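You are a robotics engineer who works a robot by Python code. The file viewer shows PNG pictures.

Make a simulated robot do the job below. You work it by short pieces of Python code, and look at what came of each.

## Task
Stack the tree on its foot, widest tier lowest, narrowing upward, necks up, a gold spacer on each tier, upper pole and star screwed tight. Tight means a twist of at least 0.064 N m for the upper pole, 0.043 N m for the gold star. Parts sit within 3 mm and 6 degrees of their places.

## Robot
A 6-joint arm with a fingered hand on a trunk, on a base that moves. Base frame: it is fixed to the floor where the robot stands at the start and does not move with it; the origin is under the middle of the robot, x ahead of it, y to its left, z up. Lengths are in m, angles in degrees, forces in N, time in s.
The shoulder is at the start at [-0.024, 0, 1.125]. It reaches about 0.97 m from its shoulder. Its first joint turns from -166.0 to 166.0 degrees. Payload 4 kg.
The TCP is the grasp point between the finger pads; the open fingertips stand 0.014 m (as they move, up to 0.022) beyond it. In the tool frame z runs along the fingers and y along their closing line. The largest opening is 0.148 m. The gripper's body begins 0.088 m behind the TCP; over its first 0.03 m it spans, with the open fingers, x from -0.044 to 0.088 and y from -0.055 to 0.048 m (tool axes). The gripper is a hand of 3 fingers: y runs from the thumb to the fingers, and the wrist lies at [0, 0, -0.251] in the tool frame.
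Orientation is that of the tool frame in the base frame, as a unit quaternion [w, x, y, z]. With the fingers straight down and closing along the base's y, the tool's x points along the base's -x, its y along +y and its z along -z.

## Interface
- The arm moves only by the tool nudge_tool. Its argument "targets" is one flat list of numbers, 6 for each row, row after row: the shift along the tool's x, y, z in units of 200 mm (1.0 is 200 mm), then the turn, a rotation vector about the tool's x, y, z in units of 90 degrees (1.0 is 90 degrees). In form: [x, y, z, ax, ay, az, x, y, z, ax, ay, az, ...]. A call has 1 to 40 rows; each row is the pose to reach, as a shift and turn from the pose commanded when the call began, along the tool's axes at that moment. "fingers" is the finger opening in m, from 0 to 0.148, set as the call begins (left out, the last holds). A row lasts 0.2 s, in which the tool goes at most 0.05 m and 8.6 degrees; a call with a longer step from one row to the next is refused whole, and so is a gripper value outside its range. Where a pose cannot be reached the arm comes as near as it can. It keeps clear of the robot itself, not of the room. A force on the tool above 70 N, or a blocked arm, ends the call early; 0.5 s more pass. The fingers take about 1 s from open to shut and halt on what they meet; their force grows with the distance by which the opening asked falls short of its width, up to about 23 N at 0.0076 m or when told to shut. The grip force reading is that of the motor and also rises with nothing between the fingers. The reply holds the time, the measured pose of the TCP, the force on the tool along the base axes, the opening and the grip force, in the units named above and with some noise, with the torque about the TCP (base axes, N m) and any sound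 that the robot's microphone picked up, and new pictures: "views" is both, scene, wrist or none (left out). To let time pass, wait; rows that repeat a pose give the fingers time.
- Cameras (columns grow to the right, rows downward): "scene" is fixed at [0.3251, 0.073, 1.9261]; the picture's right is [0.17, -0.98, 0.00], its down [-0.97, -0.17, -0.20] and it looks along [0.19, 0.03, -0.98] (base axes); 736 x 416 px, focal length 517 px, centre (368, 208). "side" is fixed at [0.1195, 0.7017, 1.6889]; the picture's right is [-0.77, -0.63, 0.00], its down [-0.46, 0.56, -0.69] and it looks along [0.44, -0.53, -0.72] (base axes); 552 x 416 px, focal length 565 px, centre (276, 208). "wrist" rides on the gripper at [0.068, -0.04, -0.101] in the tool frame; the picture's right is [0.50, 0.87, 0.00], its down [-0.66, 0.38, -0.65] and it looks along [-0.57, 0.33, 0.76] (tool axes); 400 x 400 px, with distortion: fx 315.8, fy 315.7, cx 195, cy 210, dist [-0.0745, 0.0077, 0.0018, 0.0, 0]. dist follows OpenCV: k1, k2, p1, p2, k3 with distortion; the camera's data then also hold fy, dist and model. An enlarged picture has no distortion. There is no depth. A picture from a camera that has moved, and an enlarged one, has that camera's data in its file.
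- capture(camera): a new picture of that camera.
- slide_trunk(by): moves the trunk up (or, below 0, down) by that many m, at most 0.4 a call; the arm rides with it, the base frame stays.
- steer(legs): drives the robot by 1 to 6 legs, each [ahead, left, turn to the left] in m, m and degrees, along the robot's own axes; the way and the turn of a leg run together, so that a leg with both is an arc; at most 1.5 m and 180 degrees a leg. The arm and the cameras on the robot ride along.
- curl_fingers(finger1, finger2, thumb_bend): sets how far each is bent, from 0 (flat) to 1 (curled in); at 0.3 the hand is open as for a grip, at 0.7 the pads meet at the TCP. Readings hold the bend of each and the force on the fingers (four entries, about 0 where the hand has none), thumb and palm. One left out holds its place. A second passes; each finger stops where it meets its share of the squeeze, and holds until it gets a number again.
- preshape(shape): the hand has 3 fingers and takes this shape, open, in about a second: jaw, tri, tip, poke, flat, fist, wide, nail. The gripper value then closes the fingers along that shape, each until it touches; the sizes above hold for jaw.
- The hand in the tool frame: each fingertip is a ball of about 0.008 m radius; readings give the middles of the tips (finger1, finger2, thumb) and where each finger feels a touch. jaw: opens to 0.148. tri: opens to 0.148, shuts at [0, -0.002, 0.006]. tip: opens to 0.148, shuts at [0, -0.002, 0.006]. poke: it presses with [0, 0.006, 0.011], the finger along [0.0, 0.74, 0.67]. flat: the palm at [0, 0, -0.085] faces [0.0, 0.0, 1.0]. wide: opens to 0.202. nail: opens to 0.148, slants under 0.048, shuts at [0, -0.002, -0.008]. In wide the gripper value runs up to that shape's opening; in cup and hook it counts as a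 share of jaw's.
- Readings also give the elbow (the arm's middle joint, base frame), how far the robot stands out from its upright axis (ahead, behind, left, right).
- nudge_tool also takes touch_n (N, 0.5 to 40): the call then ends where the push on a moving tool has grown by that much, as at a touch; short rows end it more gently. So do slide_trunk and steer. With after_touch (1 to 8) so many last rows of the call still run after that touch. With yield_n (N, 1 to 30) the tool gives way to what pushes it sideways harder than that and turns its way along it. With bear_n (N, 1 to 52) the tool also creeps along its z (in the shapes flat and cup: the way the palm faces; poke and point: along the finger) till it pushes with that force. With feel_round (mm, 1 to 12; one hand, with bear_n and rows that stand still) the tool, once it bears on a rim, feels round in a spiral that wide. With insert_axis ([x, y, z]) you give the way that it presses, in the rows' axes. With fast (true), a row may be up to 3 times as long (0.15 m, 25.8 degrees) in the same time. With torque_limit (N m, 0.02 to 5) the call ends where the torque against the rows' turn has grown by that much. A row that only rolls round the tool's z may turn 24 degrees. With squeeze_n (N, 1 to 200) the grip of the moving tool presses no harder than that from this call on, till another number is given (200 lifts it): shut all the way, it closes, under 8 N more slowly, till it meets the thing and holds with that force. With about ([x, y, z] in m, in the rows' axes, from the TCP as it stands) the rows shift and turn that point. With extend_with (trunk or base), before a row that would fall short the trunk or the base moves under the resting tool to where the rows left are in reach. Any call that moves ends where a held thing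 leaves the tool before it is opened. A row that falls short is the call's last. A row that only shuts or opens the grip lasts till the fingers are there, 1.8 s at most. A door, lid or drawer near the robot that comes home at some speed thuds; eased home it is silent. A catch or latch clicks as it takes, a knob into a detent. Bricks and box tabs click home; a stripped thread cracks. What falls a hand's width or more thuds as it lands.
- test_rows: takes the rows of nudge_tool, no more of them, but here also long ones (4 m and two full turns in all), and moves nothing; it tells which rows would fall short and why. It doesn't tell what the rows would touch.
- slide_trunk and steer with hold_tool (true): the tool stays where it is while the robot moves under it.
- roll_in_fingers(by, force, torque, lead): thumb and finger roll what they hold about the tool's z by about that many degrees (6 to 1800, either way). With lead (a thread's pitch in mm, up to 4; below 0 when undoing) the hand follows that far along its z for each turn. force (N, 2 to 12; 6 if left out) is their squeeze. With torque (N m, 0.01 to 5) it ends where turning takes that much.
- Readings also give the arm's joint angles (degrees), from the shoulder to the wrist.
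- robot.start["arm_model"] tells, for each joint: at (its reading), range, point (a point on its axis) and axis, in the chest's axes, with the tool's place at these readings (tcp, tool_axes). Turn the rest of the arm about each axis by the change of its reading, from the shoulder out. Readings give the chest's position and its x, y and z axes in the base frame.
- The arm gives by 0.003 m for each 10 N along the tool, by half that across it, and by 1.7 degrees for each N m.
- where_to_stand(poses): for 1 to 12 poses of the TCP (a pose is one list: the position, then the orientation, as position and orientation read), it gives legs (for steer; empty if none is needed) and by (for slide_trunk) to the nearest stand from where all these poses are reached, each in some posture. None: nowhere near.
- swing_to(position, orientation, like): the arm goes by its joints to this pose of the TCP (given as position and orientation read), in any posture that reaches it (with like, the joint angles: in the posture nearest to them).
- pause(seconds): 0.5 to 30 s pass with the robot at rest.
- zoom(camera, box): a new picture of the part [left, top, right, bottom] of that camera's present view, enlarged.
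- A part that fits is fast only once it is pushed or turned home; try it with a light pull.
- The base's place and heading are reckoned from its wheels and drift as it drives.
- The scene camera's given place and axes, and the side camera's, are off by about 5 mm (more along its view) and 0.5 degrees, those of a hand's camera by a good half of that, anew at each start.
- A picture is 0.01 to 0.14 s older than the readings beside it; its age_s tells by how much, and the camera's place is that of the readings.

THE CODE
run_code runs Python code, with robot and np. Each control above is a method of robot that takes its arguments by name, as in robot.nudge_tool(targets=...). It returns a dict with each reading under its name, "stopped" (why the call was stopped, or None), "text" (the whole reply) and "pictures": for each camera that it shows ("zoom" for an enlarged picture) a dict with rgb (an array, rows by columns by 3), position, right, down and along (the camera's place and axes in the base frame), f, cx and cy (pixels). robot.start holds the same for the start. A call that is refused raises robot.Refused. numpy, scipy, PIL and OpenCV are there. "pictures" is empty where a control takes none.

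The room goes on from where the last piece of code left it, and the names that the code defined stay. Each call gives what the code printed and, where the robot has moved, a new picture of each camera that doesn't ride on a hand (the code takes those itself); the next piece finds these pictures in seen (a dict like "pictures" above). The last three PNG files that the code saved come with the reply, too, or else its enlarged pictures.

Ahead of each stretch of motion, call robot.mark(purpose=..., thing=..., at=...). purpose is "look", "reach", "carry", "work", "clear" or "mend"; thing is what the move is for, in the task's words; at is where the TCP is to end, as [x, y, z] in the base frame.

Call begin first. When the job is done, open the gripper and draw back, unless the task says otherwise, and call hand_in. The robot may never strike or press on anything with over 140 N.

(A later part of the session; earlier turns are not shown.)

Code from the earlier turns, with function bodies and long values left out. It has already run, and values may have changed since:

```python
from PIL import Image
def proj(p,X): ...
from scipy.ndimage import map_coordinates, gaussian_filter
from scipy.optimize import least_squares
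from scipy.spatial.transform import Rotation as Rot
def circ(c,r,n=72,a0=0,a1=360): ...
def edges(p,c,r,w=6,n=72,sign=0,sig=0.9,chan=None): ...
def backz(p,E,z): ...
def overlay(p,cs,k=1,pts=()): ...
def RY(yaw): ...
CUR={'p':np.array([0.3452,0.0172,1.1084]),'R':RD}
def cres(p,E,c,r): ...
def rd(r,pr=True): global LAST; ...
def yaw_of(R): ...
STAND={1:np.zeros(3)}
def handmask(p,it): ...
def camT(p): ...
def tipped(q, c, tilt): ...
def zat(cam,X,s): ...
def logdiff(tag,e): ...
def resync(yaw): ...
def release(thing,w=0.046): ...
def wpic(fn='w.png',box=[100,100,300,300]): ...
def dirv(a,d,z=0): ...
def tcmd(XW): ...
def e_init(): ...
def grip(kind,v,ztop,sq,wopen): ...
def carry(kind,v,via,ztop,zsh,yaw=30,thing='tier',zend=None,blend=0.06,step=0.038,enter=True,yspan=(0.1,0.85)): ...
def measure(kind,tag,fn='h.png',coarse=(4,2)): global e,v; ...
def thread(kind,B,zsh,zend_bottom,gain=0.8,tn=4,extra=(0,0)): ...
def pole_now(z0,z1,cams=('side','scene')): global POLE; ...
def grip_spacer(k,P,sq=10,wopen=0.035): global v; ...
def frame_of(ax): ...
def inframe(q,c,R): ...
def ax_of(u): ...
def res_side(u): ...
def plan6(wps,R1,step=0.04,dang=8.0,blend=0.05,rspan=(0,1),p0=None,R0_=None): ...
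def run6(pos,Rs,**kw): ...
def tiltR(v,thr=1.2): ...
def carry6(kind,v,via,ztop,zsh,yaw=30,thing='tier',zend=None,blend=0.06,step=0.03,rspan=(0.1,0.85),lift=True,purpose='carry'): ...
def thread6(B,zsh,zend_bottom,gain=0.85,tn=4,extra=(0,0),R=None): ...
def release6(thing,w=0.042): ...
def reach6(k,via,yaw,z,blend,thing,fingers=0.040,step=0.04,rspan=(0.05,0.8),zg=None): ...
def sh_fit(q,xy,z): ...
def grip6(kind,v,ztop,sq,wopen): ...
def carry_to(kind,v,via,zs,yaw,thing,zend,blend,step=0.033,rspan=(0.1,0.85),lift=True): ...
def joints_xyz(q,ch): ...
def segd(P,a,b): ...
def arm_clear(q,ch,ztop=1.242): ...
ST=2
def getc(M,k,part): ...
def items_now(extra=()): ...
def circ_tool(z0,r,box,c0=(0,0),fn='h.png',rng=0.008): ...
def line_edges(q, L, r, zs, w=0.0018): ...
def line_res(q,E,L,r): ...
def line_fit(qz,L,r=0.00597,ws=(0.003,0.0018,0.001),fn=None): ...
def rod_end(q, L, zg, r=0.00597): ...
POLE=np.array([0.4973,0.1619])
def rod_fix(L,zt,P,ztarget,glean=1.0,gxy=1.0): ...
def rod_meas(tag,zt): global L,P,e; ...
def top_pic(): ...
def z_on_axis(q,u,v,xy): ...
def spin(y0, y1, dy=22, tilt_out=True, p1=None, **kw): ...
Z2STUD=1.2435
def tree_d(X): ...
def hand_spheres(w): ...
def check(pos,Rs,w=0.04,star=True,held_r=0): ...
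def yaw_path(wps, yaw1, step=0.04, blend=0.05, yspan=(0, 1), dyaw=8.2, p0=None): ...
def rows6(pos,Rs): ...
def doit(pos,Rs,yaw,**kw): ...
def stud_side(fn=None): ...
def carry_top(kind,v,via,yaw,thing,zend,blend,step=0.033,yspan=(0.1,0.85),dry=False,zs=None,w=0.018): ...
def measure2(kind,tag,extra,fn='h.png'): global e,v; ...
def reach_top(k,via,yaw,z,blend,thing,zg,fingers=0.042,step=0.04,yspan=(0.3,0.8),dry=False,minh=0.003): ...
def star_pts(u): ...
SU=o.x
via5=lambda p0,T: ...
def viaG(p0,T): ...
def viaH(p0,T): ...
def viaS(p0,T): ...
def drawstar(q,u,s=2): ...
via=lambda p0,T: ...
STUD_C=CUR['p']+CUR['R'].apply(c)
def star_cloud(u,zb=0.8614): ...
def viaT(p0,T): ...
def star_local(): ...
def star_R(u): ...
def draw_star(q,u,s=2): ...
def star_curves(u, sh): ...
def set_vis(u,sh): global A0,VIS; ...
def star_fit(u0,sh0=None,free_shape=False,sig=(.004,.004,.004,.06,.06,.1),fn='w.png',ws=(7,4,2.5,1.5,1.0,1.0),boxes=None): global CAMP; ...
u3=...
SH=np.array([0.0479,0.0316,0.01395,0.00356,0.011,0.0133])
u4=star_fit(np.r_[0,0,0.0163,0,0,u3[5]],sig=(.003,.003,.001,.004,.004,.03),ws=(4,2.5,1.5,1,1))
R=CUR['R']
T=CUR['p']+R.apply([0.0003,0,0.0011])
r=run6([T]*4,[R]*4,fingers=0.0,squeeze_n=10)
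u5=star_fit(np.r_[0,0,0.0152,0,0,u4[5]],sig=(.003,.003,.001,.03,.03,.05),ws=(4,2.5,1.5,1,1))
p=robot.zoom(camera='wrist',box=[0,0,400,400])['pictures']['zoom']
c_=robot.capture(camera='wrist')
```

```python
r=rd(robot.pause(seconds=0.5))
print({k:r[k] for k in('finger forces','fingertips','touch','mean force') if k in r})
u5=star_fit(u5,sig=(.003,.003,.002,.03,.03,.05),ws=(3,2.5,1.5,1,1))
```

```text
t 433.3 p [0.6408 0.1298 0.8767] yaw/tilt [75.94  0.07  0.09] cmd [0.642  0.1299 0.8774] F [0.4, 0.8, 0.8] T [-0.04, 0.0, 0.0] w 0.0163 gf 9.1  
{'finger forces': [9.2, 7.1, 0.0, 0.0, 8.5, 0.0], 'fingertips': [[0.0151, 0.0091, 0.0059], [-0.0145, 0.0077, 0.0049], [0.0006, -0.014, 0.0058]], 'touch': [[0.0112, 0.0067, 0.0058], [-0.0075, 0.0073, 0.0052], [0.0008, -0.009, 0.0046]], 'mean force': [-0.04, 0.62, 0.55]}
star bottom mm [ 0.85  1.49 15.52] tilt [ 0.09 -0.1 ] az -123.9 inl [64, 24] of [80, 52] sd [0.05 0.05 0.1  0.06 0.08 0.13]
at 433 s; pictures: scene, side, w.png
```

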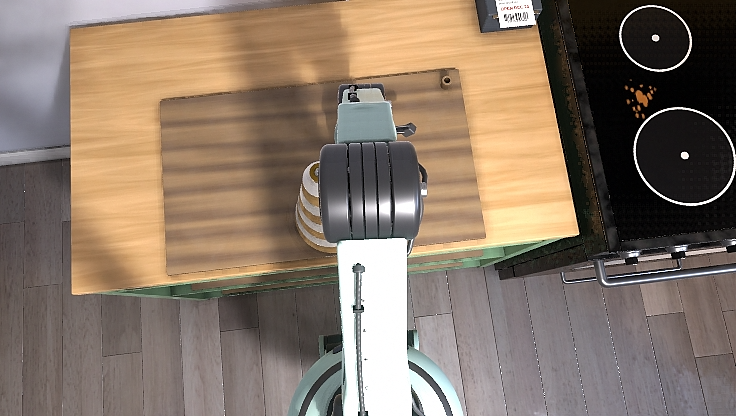

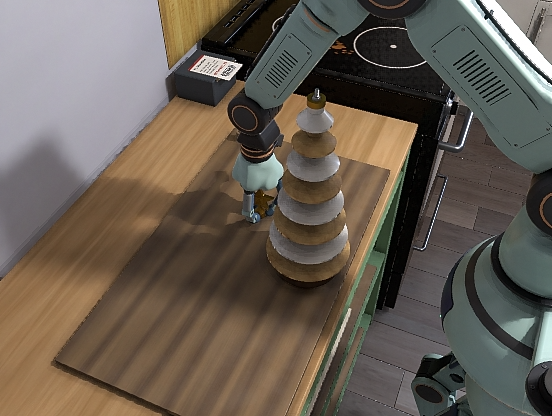

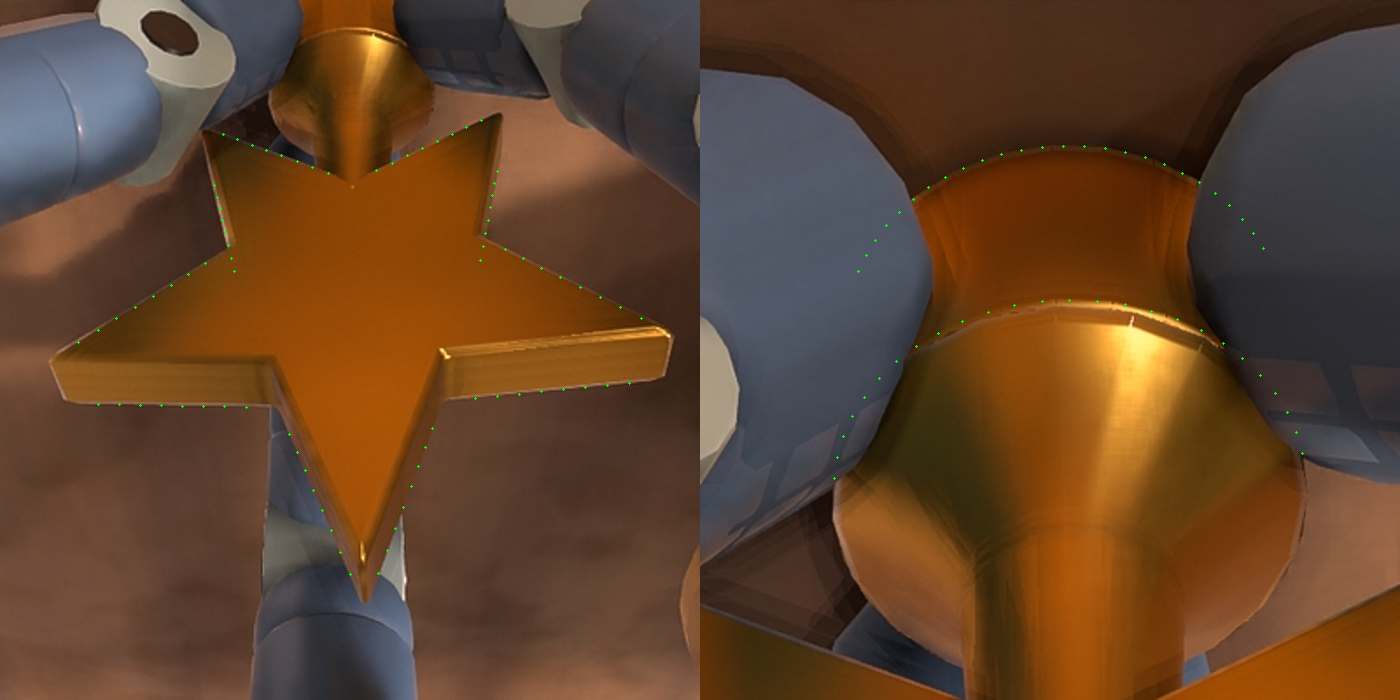

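```python
STARP=None
R1=RY(76.3); T=STUD_C+[0,0,0.023]-R1.apply(u5[:3]); p0=CUR['p'].copy(); pre=[p0+[0,0,0.004],p0+[0,0,0.012]]
pos,Rs=yaw_path([p0+[0.008,-0.002,0.15],np.r_[T[:2]+dirv(-13,0.09)[:2],T[2]+0.004],T+[0,0,0.008],T],76.3,step=0.03,blend=[0.06,0.06,0.008],p0=pre[-1])
pos=pre+pos; Rs=[CUR['R']]*2+Rs
o=check(pos,Rs,w=0.018,held_r=0.012); print(len(pos),T)
assert o[:,0].min()>0.015 and o[:,1].min()>0.002
robot.mark(purpose='carry',thing='gold star',at=[float(T[0]),float(T[1]),1.2505])
r=doit(pos,Rs,76.3); print({k:r[k] for k in('finger forces','fingertips','touch') if k in r})
u6=star_fit(u5,sig=(.003,.003,.002,.03,.03,.05),ws=(4,2.5,1.5,1,1))
p=robot.zoom(camera='wrist',box=[165,120,235,190])['pictures']['zoom']; Image.fromarray(p['rgb']).resize((800,800)).save('h.png')
Image.fromarray(zat('side',np.r_[POLE,1.262],6)['rgb']).resize((1104,832)).save('t.png')
```

```text
arm [ 32  33  36  40  46  54  63  74  85  98 111 127 145 164 185 206 225 241 249 249 248 248 240] 
hand [40 40 41 46 50 53 59 63 66 68 67 64 67 67 66 66 65 60 45 31 15 11  4] 
star 1000.0 q7 [-154. -143.]
23 [0.4962 0.1626 1.2822]
t 438.4 p [0.4974 0.1634 1.2811] yaw/tilt [75.94 -0.02  0.16] cmd [0.4962 0.1626 1.2822] F [0.5, 0.5, -0.3] T [-0.03, 0.0, -0.04] w 0.0148 gf 9.8  
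{'finger forces': [10.4, 7.6, 0.0, 0.0, 8.3, 0.0], 'fingertips': [[0.0139, 0.0115, 0.006], [-0.0138, 0.0085, 0.0052], [-0.0001, -0.0122, 0.0048]], 'touch': [[0.011, 0.0079, 0.0066], [-0.0097, 0.0088, 0.0059], [0.002, -0.0062, 0.0057]]}
star bottom mm [ 0.45  2.13 15.75] tilt [2.41 0.95] az -122.2 inl [70, 15] of [80, 52] sd [0.06 0.08 0.12 0.08 0.1  0.18]
at 438 s; pictures: scene, side, w.png, h.png, t.png
```

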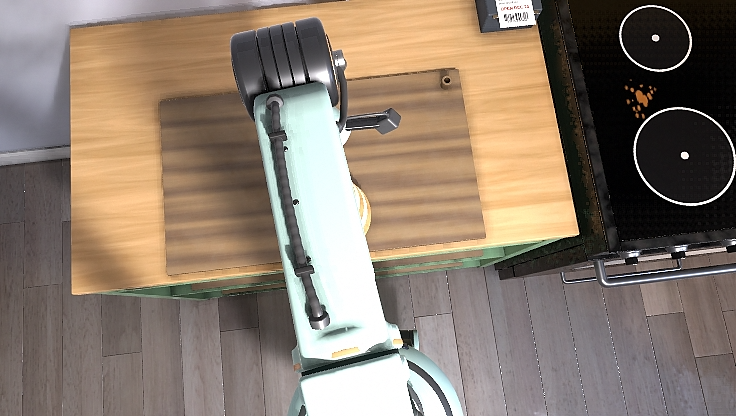

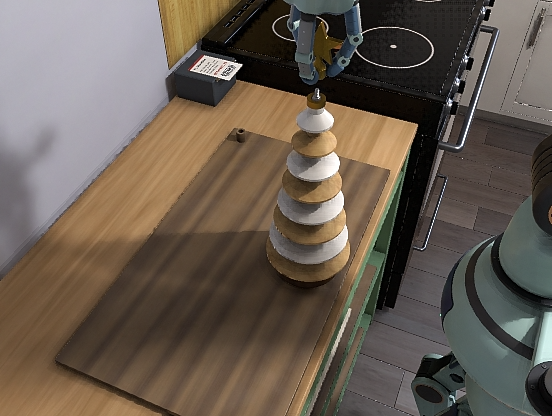

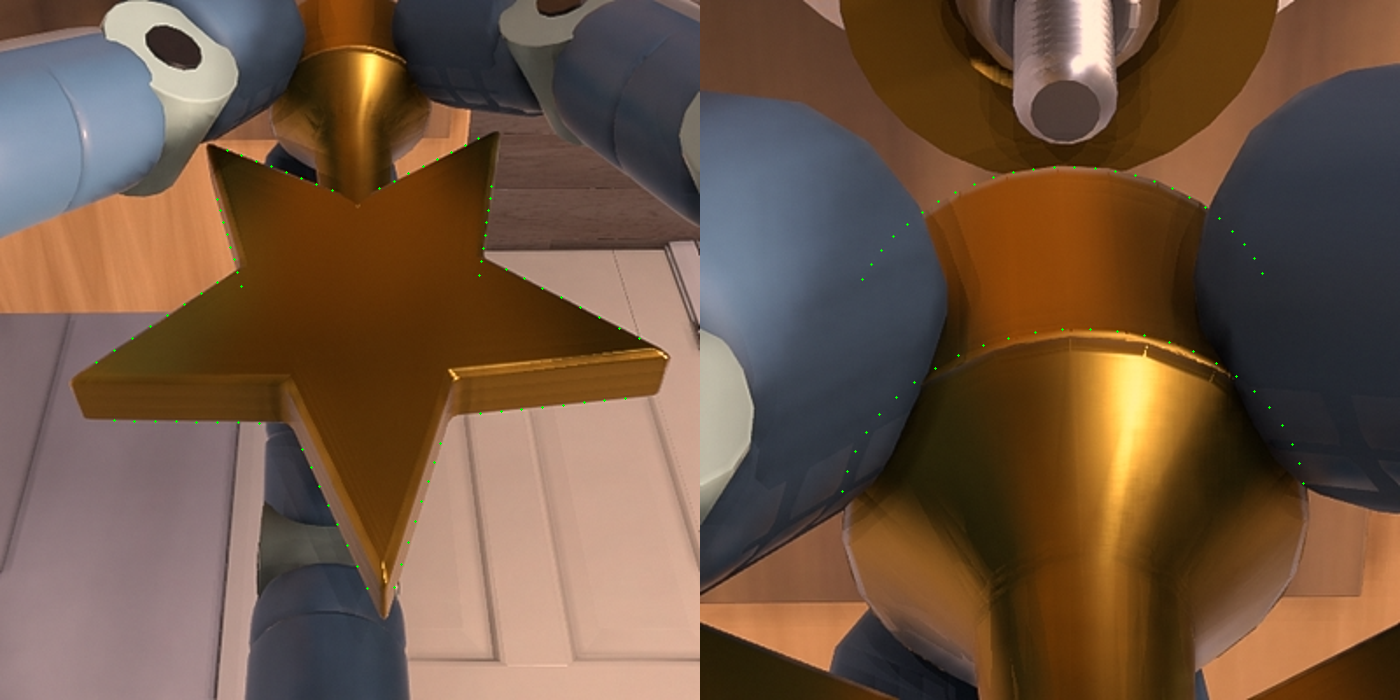

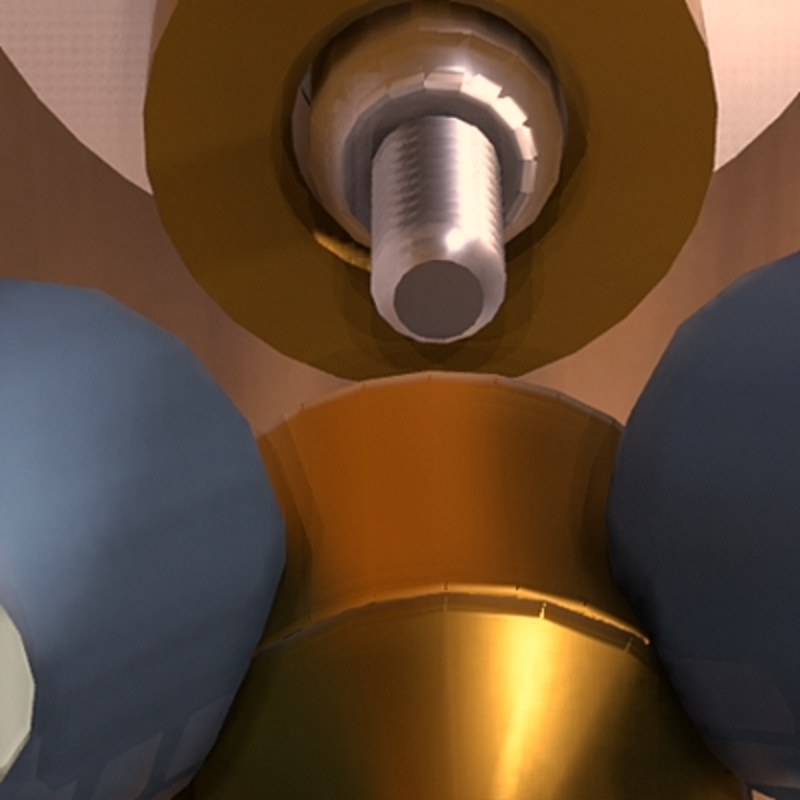

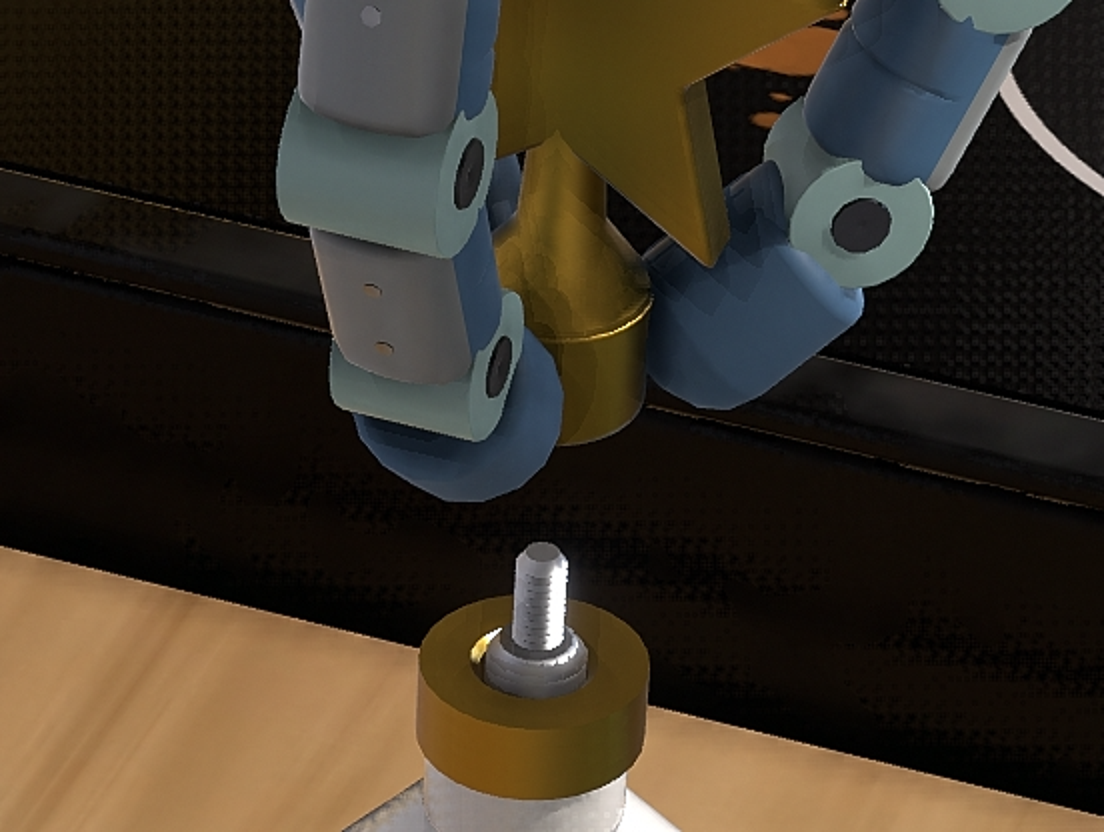

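```python
def stud_tool(zt,c0=(0,0.0015),fn='h.png'):
    qf=camT(robot.zoom(camera='wrist',box=[0,0,400,400])['pictures']['zoom']); c=np.r_[c0,zt]; U=proj(qf,c+[0,0,0.008])[0]
    q=camT(robot.zoom(camera='wrist',box=[float(U[0]-36),float(U[1]-36),float(U[0]+36),float(U[1]+36)])['pictures']['zoom']); q['fl']=gaussian_filter(q['rgb'].astype(float),(.9,.9,0))
    for wd in(14,8,4,3):
        E,st=edges(q,c,0.002,wd,60,0)
        c[:2]=least_squares(lambda u:cres(q,E,np.r_[u,zt],0.002),c[:2],x_scale=1e-3,loss='cauchy',f_scale=wd/4).x
    s=c+[0,0,0.0142]
    for wd in(10,6,3,2):
        E,st=edges(q,s,0.01345,wd,90,0); o=least_squares(lambda u:cres(q,E,u,0.01345),s,x_scale=1e-3,loss='cauchy',f_scale=wd/4); s=o.x
    print('stud in tool',np.round(c*1000,2),'spacer top',np.round(s*1000,2),(abs(o.fun)<1).sum())
    if fn: Image.fromarray(overlay(q,[(c,0.002),(c+[0,0,0.0137],0.006),(s,0.01345)],2)).save(fn)
    return c,s
cs_,sp_=stud_tool(0.0386)
qS=zat('side',np.r_[POLE,1.262],6); qS['fl']=gaussian_filter(qS['rgb'].astype(float),(.9,.9,0)); qS['mask']=handmask(qS,2)
cS=np.r_[POLE,Z2STUD]
for wd in(6,3,2):
    E,st=edges(qS,cS,0.002,wd,40,0); cS[:2]=least_squares(lambda u:cres(qS,E,np.r_[u,Z2STUD],0.002),cS[:2],x_scale=1e-3,loss='cauchy',f_scale=wd/4).x
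print('stud in side',cS)
Rw=Rot.from_rotvec([0,0,STAND[ST][2]])*CUR['R']
def starW(u,c): return cS+Rw.apply(u[:3]-c), Rw*star_R(u)
def show_side(u,c,fn='t.png',q=None):
    from PIL import ImageDraw
    q=qS if q is None else q
    b,R=starW(u,c); im=Image.fromarray(q['rgb']).resize((552*3,416*3),Image.BICUBIC); d=ImageDraw.Draw(im)
    X=np.vstack([star_pts(np.r_[0,0,SH[0],0,SH[1:4]]).reshape(-1,3),circ([0,0,0],SH[4],48),circ([0,0,SH[5]],SH[4],48)])
    for x,y in (np.vstack([proj(q,b+R.apply(X)),proj(q,circ(cS,0.002,12))])+.5)*3: d.ellipse([x-1.3,y-1.3,x+1.3,y+1.3],fill=(255,0,0))
    im.crop((450,0,1400,1000)).save(fn)
show_side(u6,cs_); print('star bottom - stud (W) mm',np.round((starW(u6,cs_)[0]-cS)*1000,2),'axis',starW(u6,cs_)[1].apply([0,0,1]))
```

```text
stud in tool [ 1.47  2.18 38.6 ] spacer top [ 1.7   1.8  53.09] 70
stud in side [0.4977 0.1616 1.2435]
star bottom - stud (W) mm [ 0.3   0.98 22.85] axis [-0.0367  0.0262  0.999 ]
at 438 s; pictures: h.png, t.png
```

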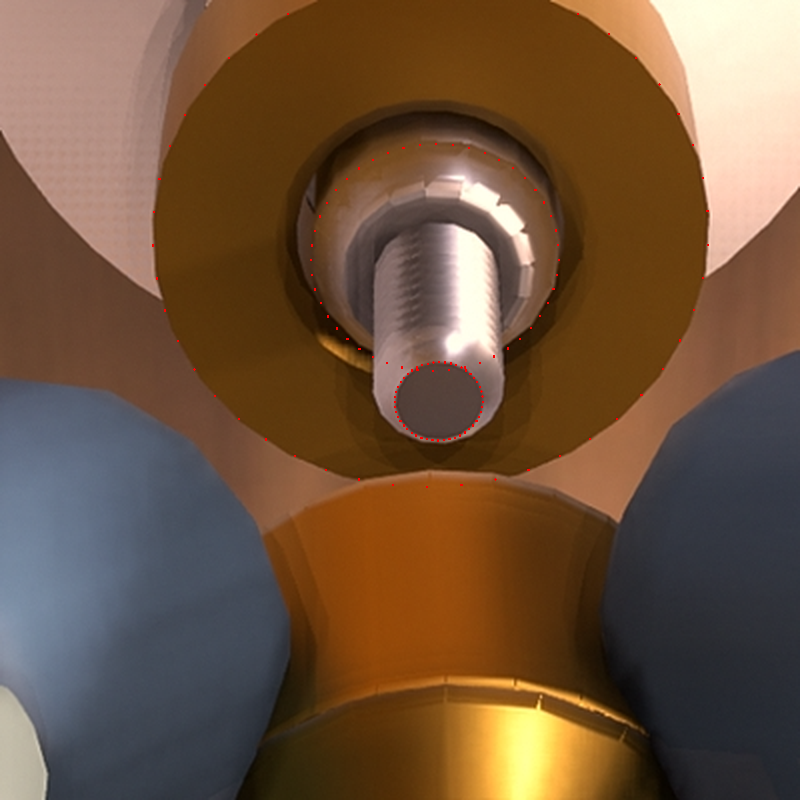

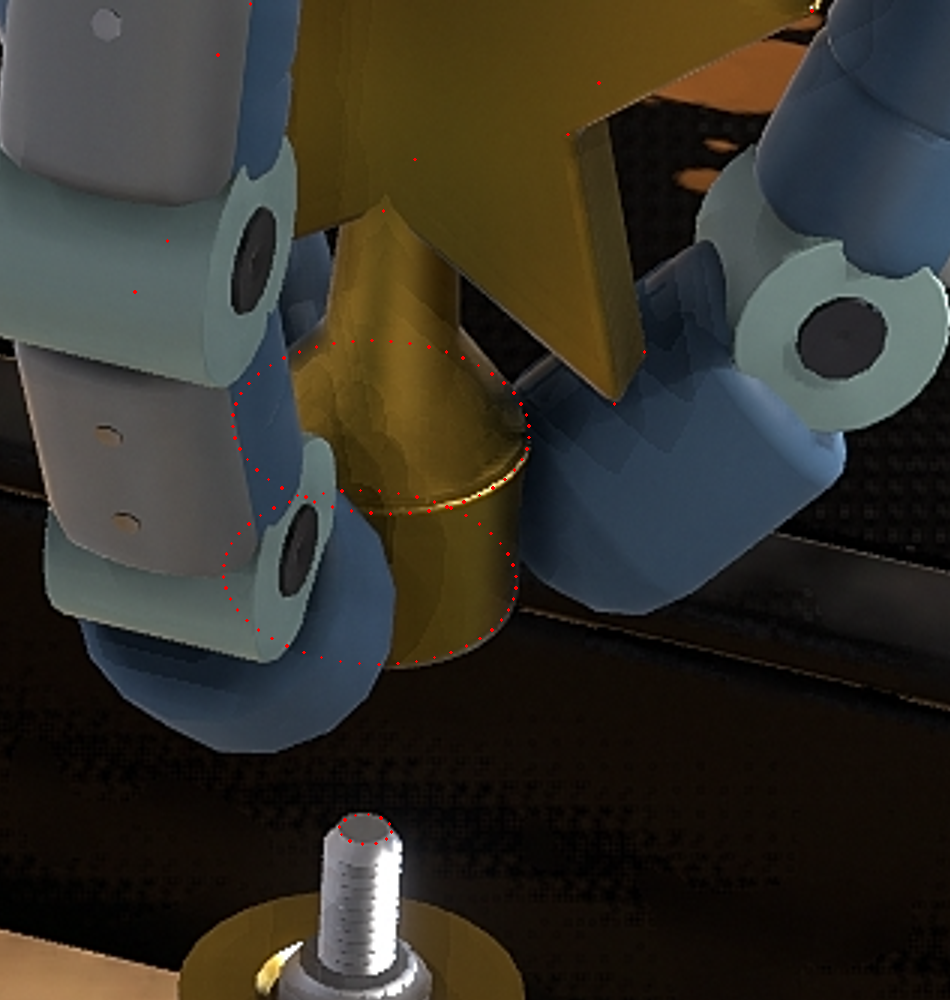

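```python
STUD_C2=CUR['p']+CUR['R'].apply(cs_); print(STUD_C2,STUD_C)
SPOFF=CUR['R'].apply(sp_-cs_); print('spacer offset',SPOFF)
def upright(u):
    a=(CUR['R']*star_R(u)).apply([0,0,1]); return np.cross(a,[0,0,1])
rv=upright(u6); R0_=CUR['R']; b0=CUR['p']+R0_.apply(u6[:3]); pos=[];Rs=[]
for f,z in((0.4,0.016),(0.8,0.009),(1,0.005),(1,0.003)):
    R=Rot.from_rotvec(rv*f)*R0_; b=np.r_[b0[:2]*(1-f)+STUD_C2[:2]*f,STUD_C2[2]+z]; pos.append(b-R.apply(u6[:3])); Rs.append(R)
r=run6(pos,Rs); CUR['yaw']=76.3
u7=star_fit(u6,sig=(.003,.003,.002,.03,.03,.05),ws=(3,2.5,1.5,1,1))
def spacer_tool(s0,fn='h.png'):
    qf=camT(robot.zoom(camera='wrist',box=[0,0,400,400])['pictures']['zoom']); U=proj(qf,s0)[0]
    q=camT(robot.zoom(camera='wrist',box=[float(U[0]-40),float(U[1]-40),float(U[0]+40),float(U[1]+40)])['pictures']['zoom']); q['fl']=gaussian_filter(q['rgb'].astype(float),(.9,.9,0)); q['mask']=handmask(q,3)
    t=CUR['R'].inv().apply([0,0,-1]); tl=np.array([-t[1],t[0]]); s=np.array(s0)
    for wd in(8,5,3,2):
        qq=tipped(q,s,tl); E,st=edges(qq,np.zeros(3),0.01345,wd,120,0)
        X=backz(qq,E,0); a=(np.degrees(np.arctan2(X[:,1],X[:,0]))+30+180)%360-180; E=E[(abs(a)<85)&~q['mask'][E[:,1].astype(int),E[:,0].astype(int)]]
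        o=least_squares(lambda u:np.r_[cres(tipped(q,u,tl),E,np.zeros(3),0.01345),(u[2]-s0[2])/0.0001],s,x_scale=1e-3,loss='cauchy',f_scale=wd/4); s=o.x
    if fn: Image.fromarray(overlay(tipped(q,s,tl),[(np.zeros(3),0.01345)],2)).save(fn)
    print('spacer in tool',np.round(s*1000,2),'expected',np.round(s0*1000,2),(abs(o.fun)<1).sum()); return s
s7_=spacer_tool(CUR['R'].inv().apply(STUD_C2+SPOFF-CUR['p'])); cs2=s7_-CUR['R'].inv().apply(SPOFF)
qS=zat('side',np.r_[POLE,1.262],6); Rw=Rot.from_rotvec([0,0,STAND[ST][2]])*CUR['R']
show_side(u7,cs2); print('star bottom - stud (W) mm',np.round((starW(u7,cs2)[0]-cS)*1000,2),'axis',starW(u7,cs2)[1].apply([0,0,1]))
```

```text
[0.4938 0.1617 1.2436] [0.4946 0.1621 1.2436]
spacer offset [ 0.0003 -0.0003 -0.0145]
t 439.5 p [0.4972 0.1624 1.2616] yaw/tilt [76.17  2.04  1.31] cmd [0.4965 0.1612 1.2622] F [0.7, -0.2, 0.0] T [-0.02, -0.04, -0.01] w 0.0154 gf 10.0  
star bottom mm [ 0.3   2.06 15.71] tilt [ 1.84 -0.5 ] az -123.2 inl [62, 14] of [80, 52] sd [0.05 0.05 0.1  0.08 0.08 0.14] 
spacer in tool [ 0.78  1.38 33.2 ] expected [ 0.97  1.01 33.2 ] 48
star bottom - stud (W) mm [ 0.42 -0.15  3.02] axis [ 0.0034 -0.0269  0.9996]
at 439 s; pictures: scene, side, w.png, h.png, t.png
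```

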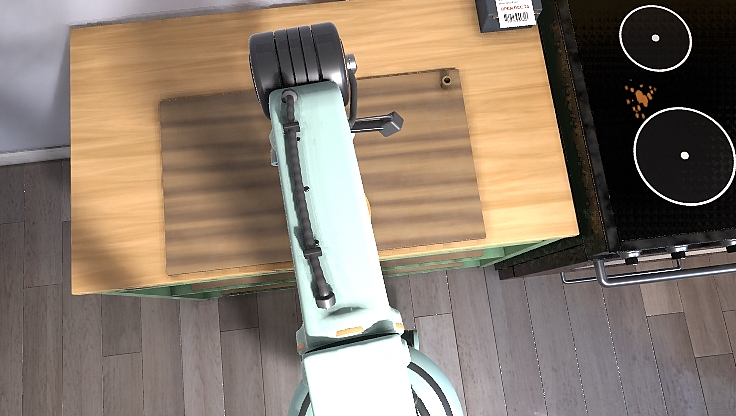

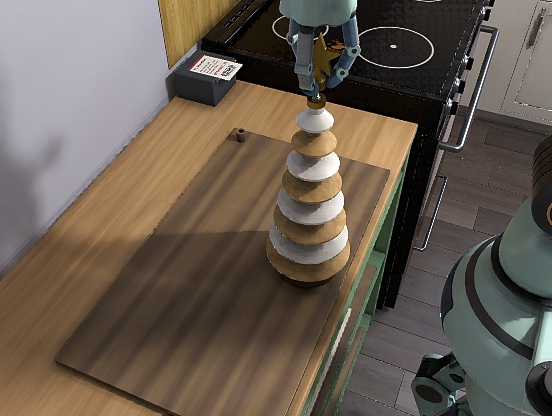

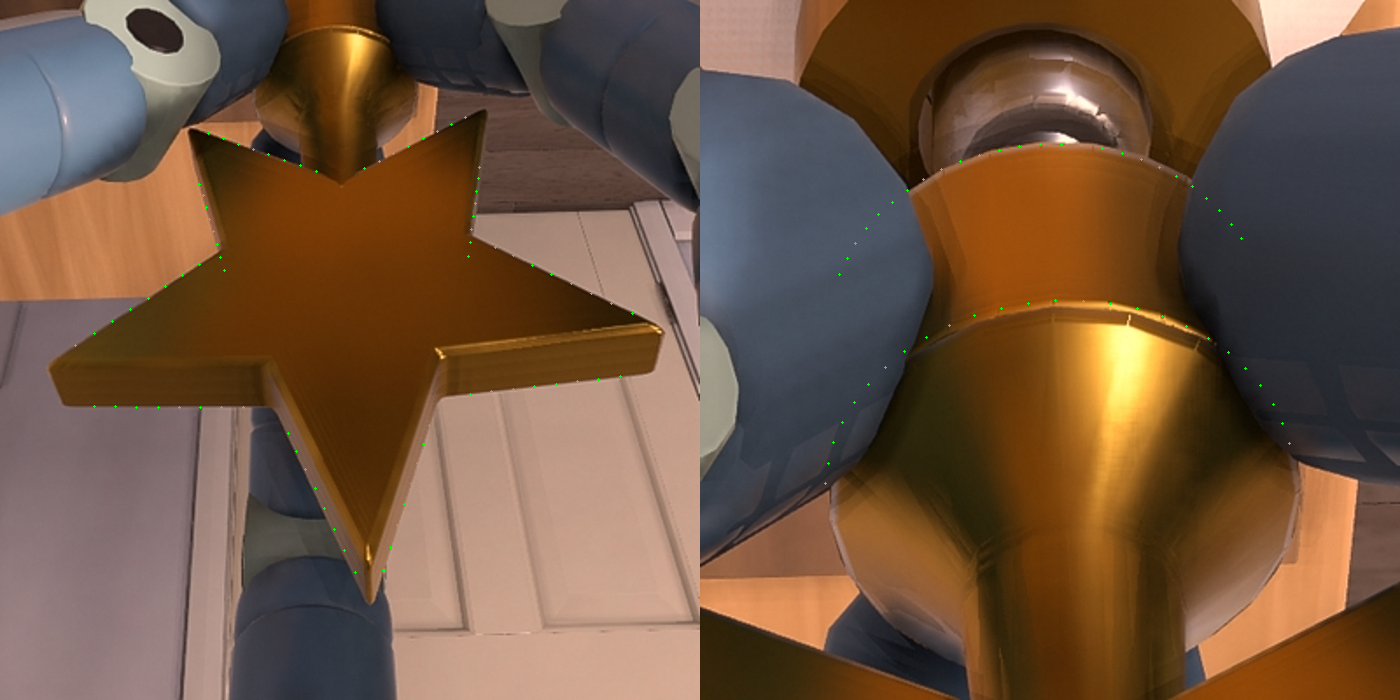

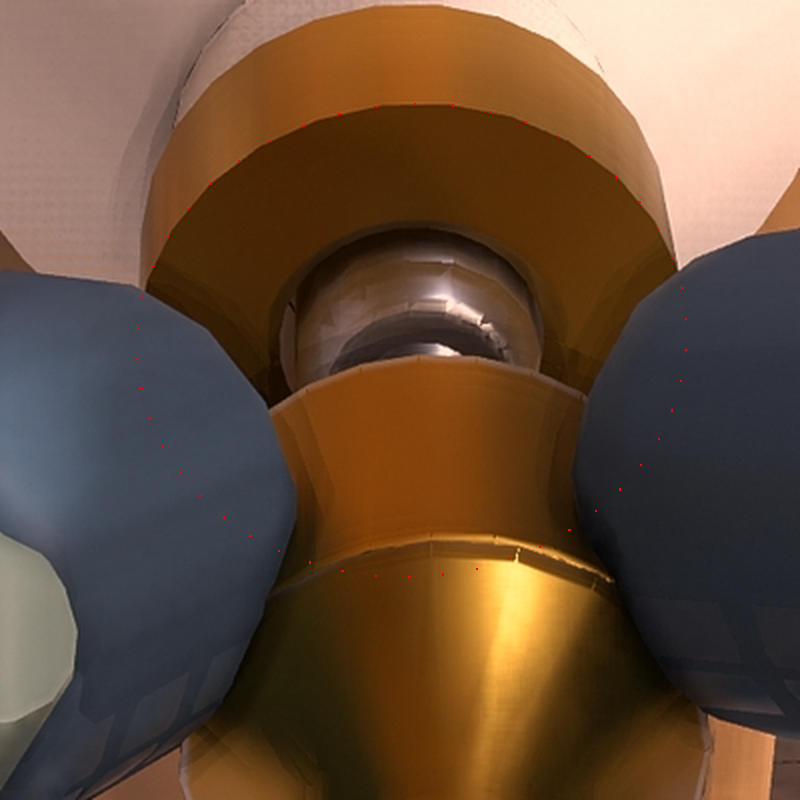

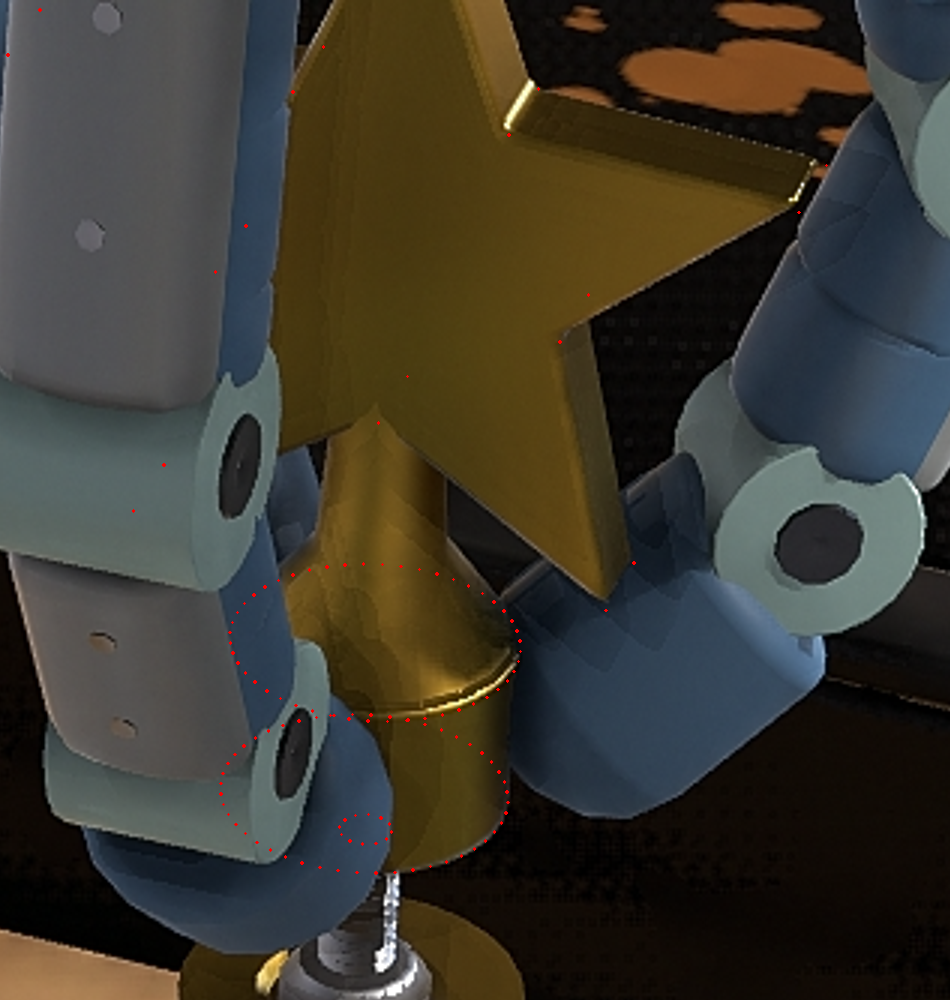

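```python
rv=upright(u7)*0.7; R0_=CUR['R']; b0=CUR['p']+R0_.apply(u7[:3]); db=np.r_[-0.0003,0.0001,0]; pos=[];Rs=[]
zz=[0.0015,0.0025]+list(np.arange(0.0035,0.0151,0.001))
for i,z in enumerate(zz):
    f=min(1,(i+1)/2); R=Rot.from_rotvec(rv*f)*R0_; pos.append(b0+db*f-[0,0,z]-R.apply(u7[:3])); Rs.append(R)
r=run6(pos,Rs,touch_n=2.5); CUR['yaw']=76.3
if r['stopped']: CUR['R']=Rs[-1]
print('went down mm',(b0[2]-(CUR['p']+CUR['R'].apply(u7[:3]))[2])*1000,{k:r[k] for k in('finger forces','fingertips','touch') if k in r})
u8=star_fit(u7,sig=(.003,.003,.002,.03,.03,.05),ws=(3,2.5,1.5,1,1))
qS=zat('side',np.r_[POLE,1.262],6); Rw=Rot.from_rotvec([0,0,STAND[ST][2]])*CUR['R']
cs3=CUR['R'].inv().apply(STUD_C2+[-0.0004,0.0001,0]-CUR['p']); show_side(u8,cs3); print('star bottom - stud (W) mm',np.round((starW(u8,cs3)[0]-cS)*1000,2),'axis',starW(u8,cs3)[1].apply([0,0,1]))
```

```text
t 442.5 p [0.4963 0.1614 1.2501] yaw/tilt [76.19  1.91  0.39] cmd [0.4956 0.162  1.2503] F [1.6, 0.5, -0.9] T [0.02, -0.05, -0.04] w 0.0152 gf 9.9 STOP stopped in row 13: the force on the tool changed by as much as was asked; the commanded pose now lies on the row's line, as far along as the tool got
went down mm 11.963543763556572 {'finger forces': [11.2, 8.5, 0.0, 0.0, 9.5, 0.0], 'fingertips': [[0.0139, 0.0105, 0.0056], [-0.0138, 0.0085, 0.0052], [0.0001, -0.0134, 0.005]], 'touch': [[0.0096, 0.0071, 0.0066], [-0.0085, 0.0071, 0.0061], [0.001, -0.0077, 0.0051]]}
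star bottom mm [ 0.28  2.08 15.6 ] tilt [2.25 0.39] az -122.9 inl [72, 21] of [80, 52] sd [0.06 0.06 0.13 0.07 0.11 0.17] 
star bottom - stud (W) mm [-0.33  0.51 -8.82] axis [-0.0021  0.0087  1.    ]
at 442 s; pictures: scene, side, w.png, t.png
```

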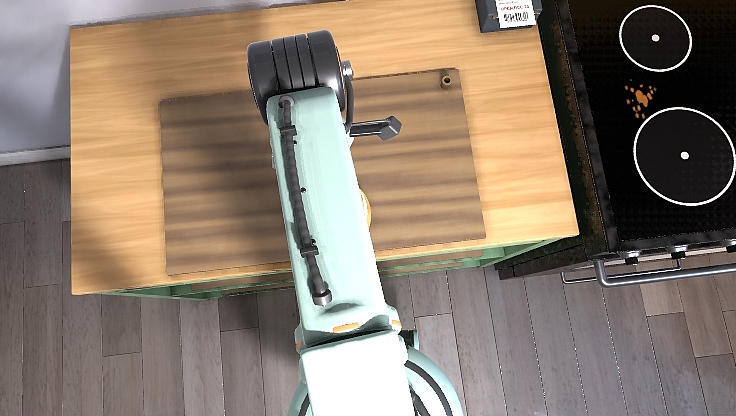

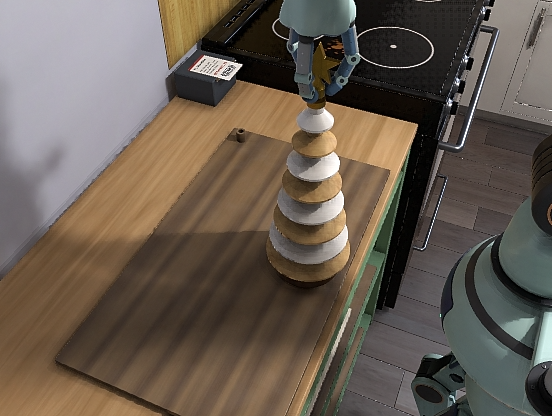

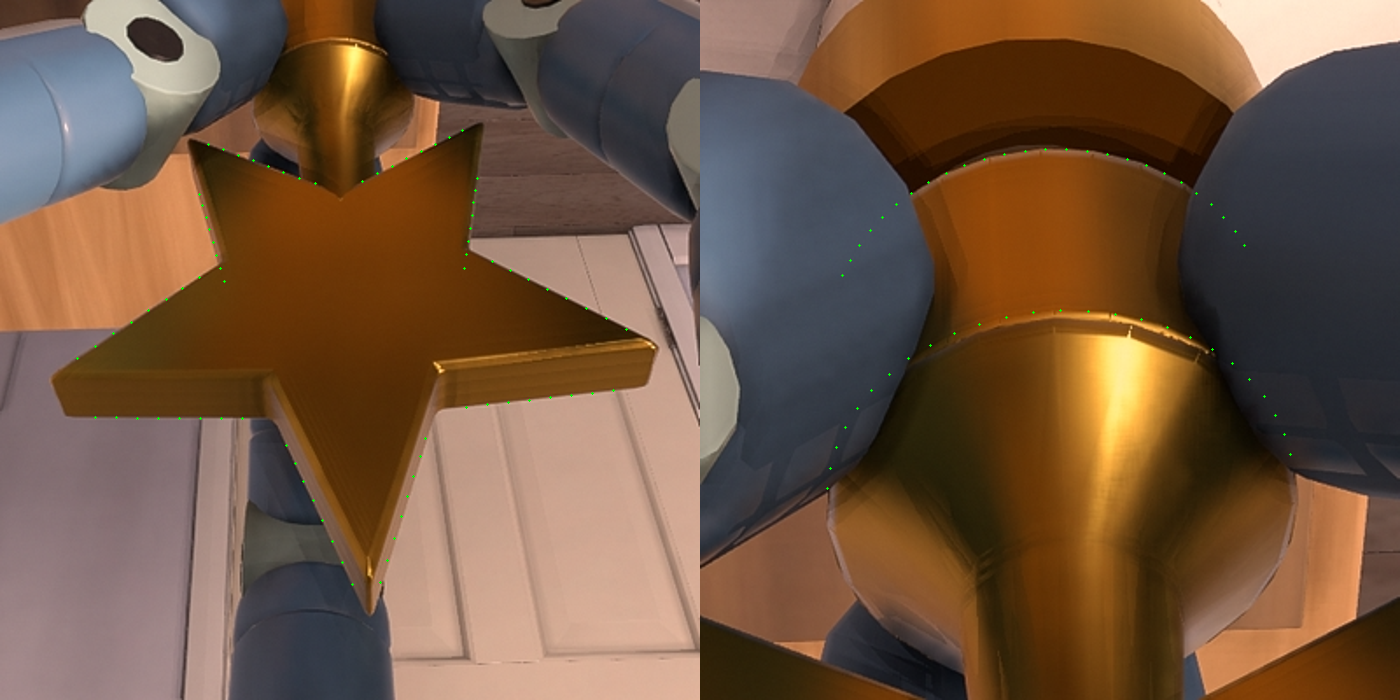

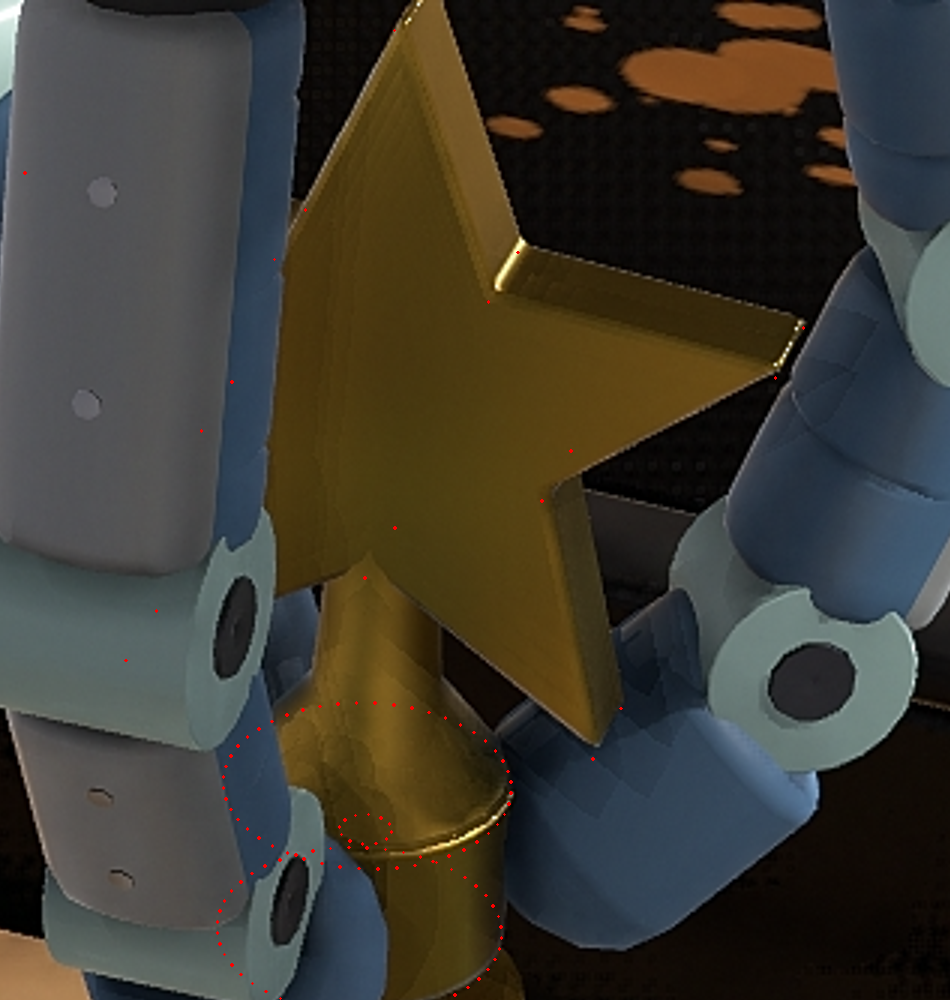

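```python
def turn(deg,n,off,dz0=0.0,lead=0.001,**kw):
    # clockwise about the vertical through the point off (tool frame)
    R0_=CUR['R']; b=CUR['p']+R0_.apply(off); y0=CUR['yaw']; pos=[];Rs=[]
    for i in range(n):
        a=deg*(i+1)/n; R=Rot.from_rotvec([0,0,-np.radians(a)])*R0_; Rs.append(R); pos.append(b-[0,0,dz0*min(1,(i+1)/2)+lead*a/360]-R.apply(off))
    txt=robot.test_rows(targets=rows6(pos,Rs))['text']; assert txt.startswith('every'),txt
    r=run6(pos,Rs,**kw)
    y=yaw_of(CUR['R']); CUR['yaw']=y+360*round(((y0-deg/2 if r['stopped'] else y0-deg)-y)/360)
    print('yaw',round(CUR['yaw'],1),'q7',r['joint angles'][6],'|',' '.join(r['text'].split('chest axes')[-1].split('\n')[1:]),{k:r[k] for k in('finger forces',) if k in r}); return r
```

```text
at 442 s; pictures: none, as the robot has not moved
```

```python
ZS=[('touch',CUR['p'][2]-u8[2])]
robot.mark(purpose='work',thing='gold star',at=[float(x) for x in CUR['p']-[0,0,0.004]])
r=turn(300,36,u8[:3],dz0=0.0002,torque_limit=0.06)
u9=star_fit(u8,sig=(.003,.003,.002,.03,.03,.08),ws=(5,3,2.5,1.5,1,1))
ZS.append((300,(CUR['p']+CUR['R'].apply(u9[:3]))[2])); print(ZS,'axis',(CUR['R']*star_R(u9)).apply([0,0,1]))
Image.fromarray(zat('side',np.r_[POLE,1.255],6)['rgb']).resize((1104,832)).save('t.png')
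```

```text
t 450.1 p [0.4945 0.1636 1.2499] yaw/tilt [136.07   1.39  -1.29] cmd [0.4946 0.1644 1.2492] F [0.8, 0.5, -0.3] T [0.04, -0.01, 0.03] w 0.0167 gf 9.9  
yaw -223.7 q7 158.5 | stops so far: 1 {'finger forces': [11.5, 8.5, 0.1, 0.1, 8.2, 0.0]}
star bottom mm [ 0.53  1.76 15.18] tilt [2.24 0.65] az -124.5 inl [64, 16] of [80, 52] sd [0.07 0.06 0.12 0.08 0.09 0.17] 
[('touch', np.float64(1.2346616690337109)), (300, np.float64(1.234123764624493))] axis [-0.0119  0.0058  0.9999]
at 450 s; pictures: scene, side, w.png, t.png
```

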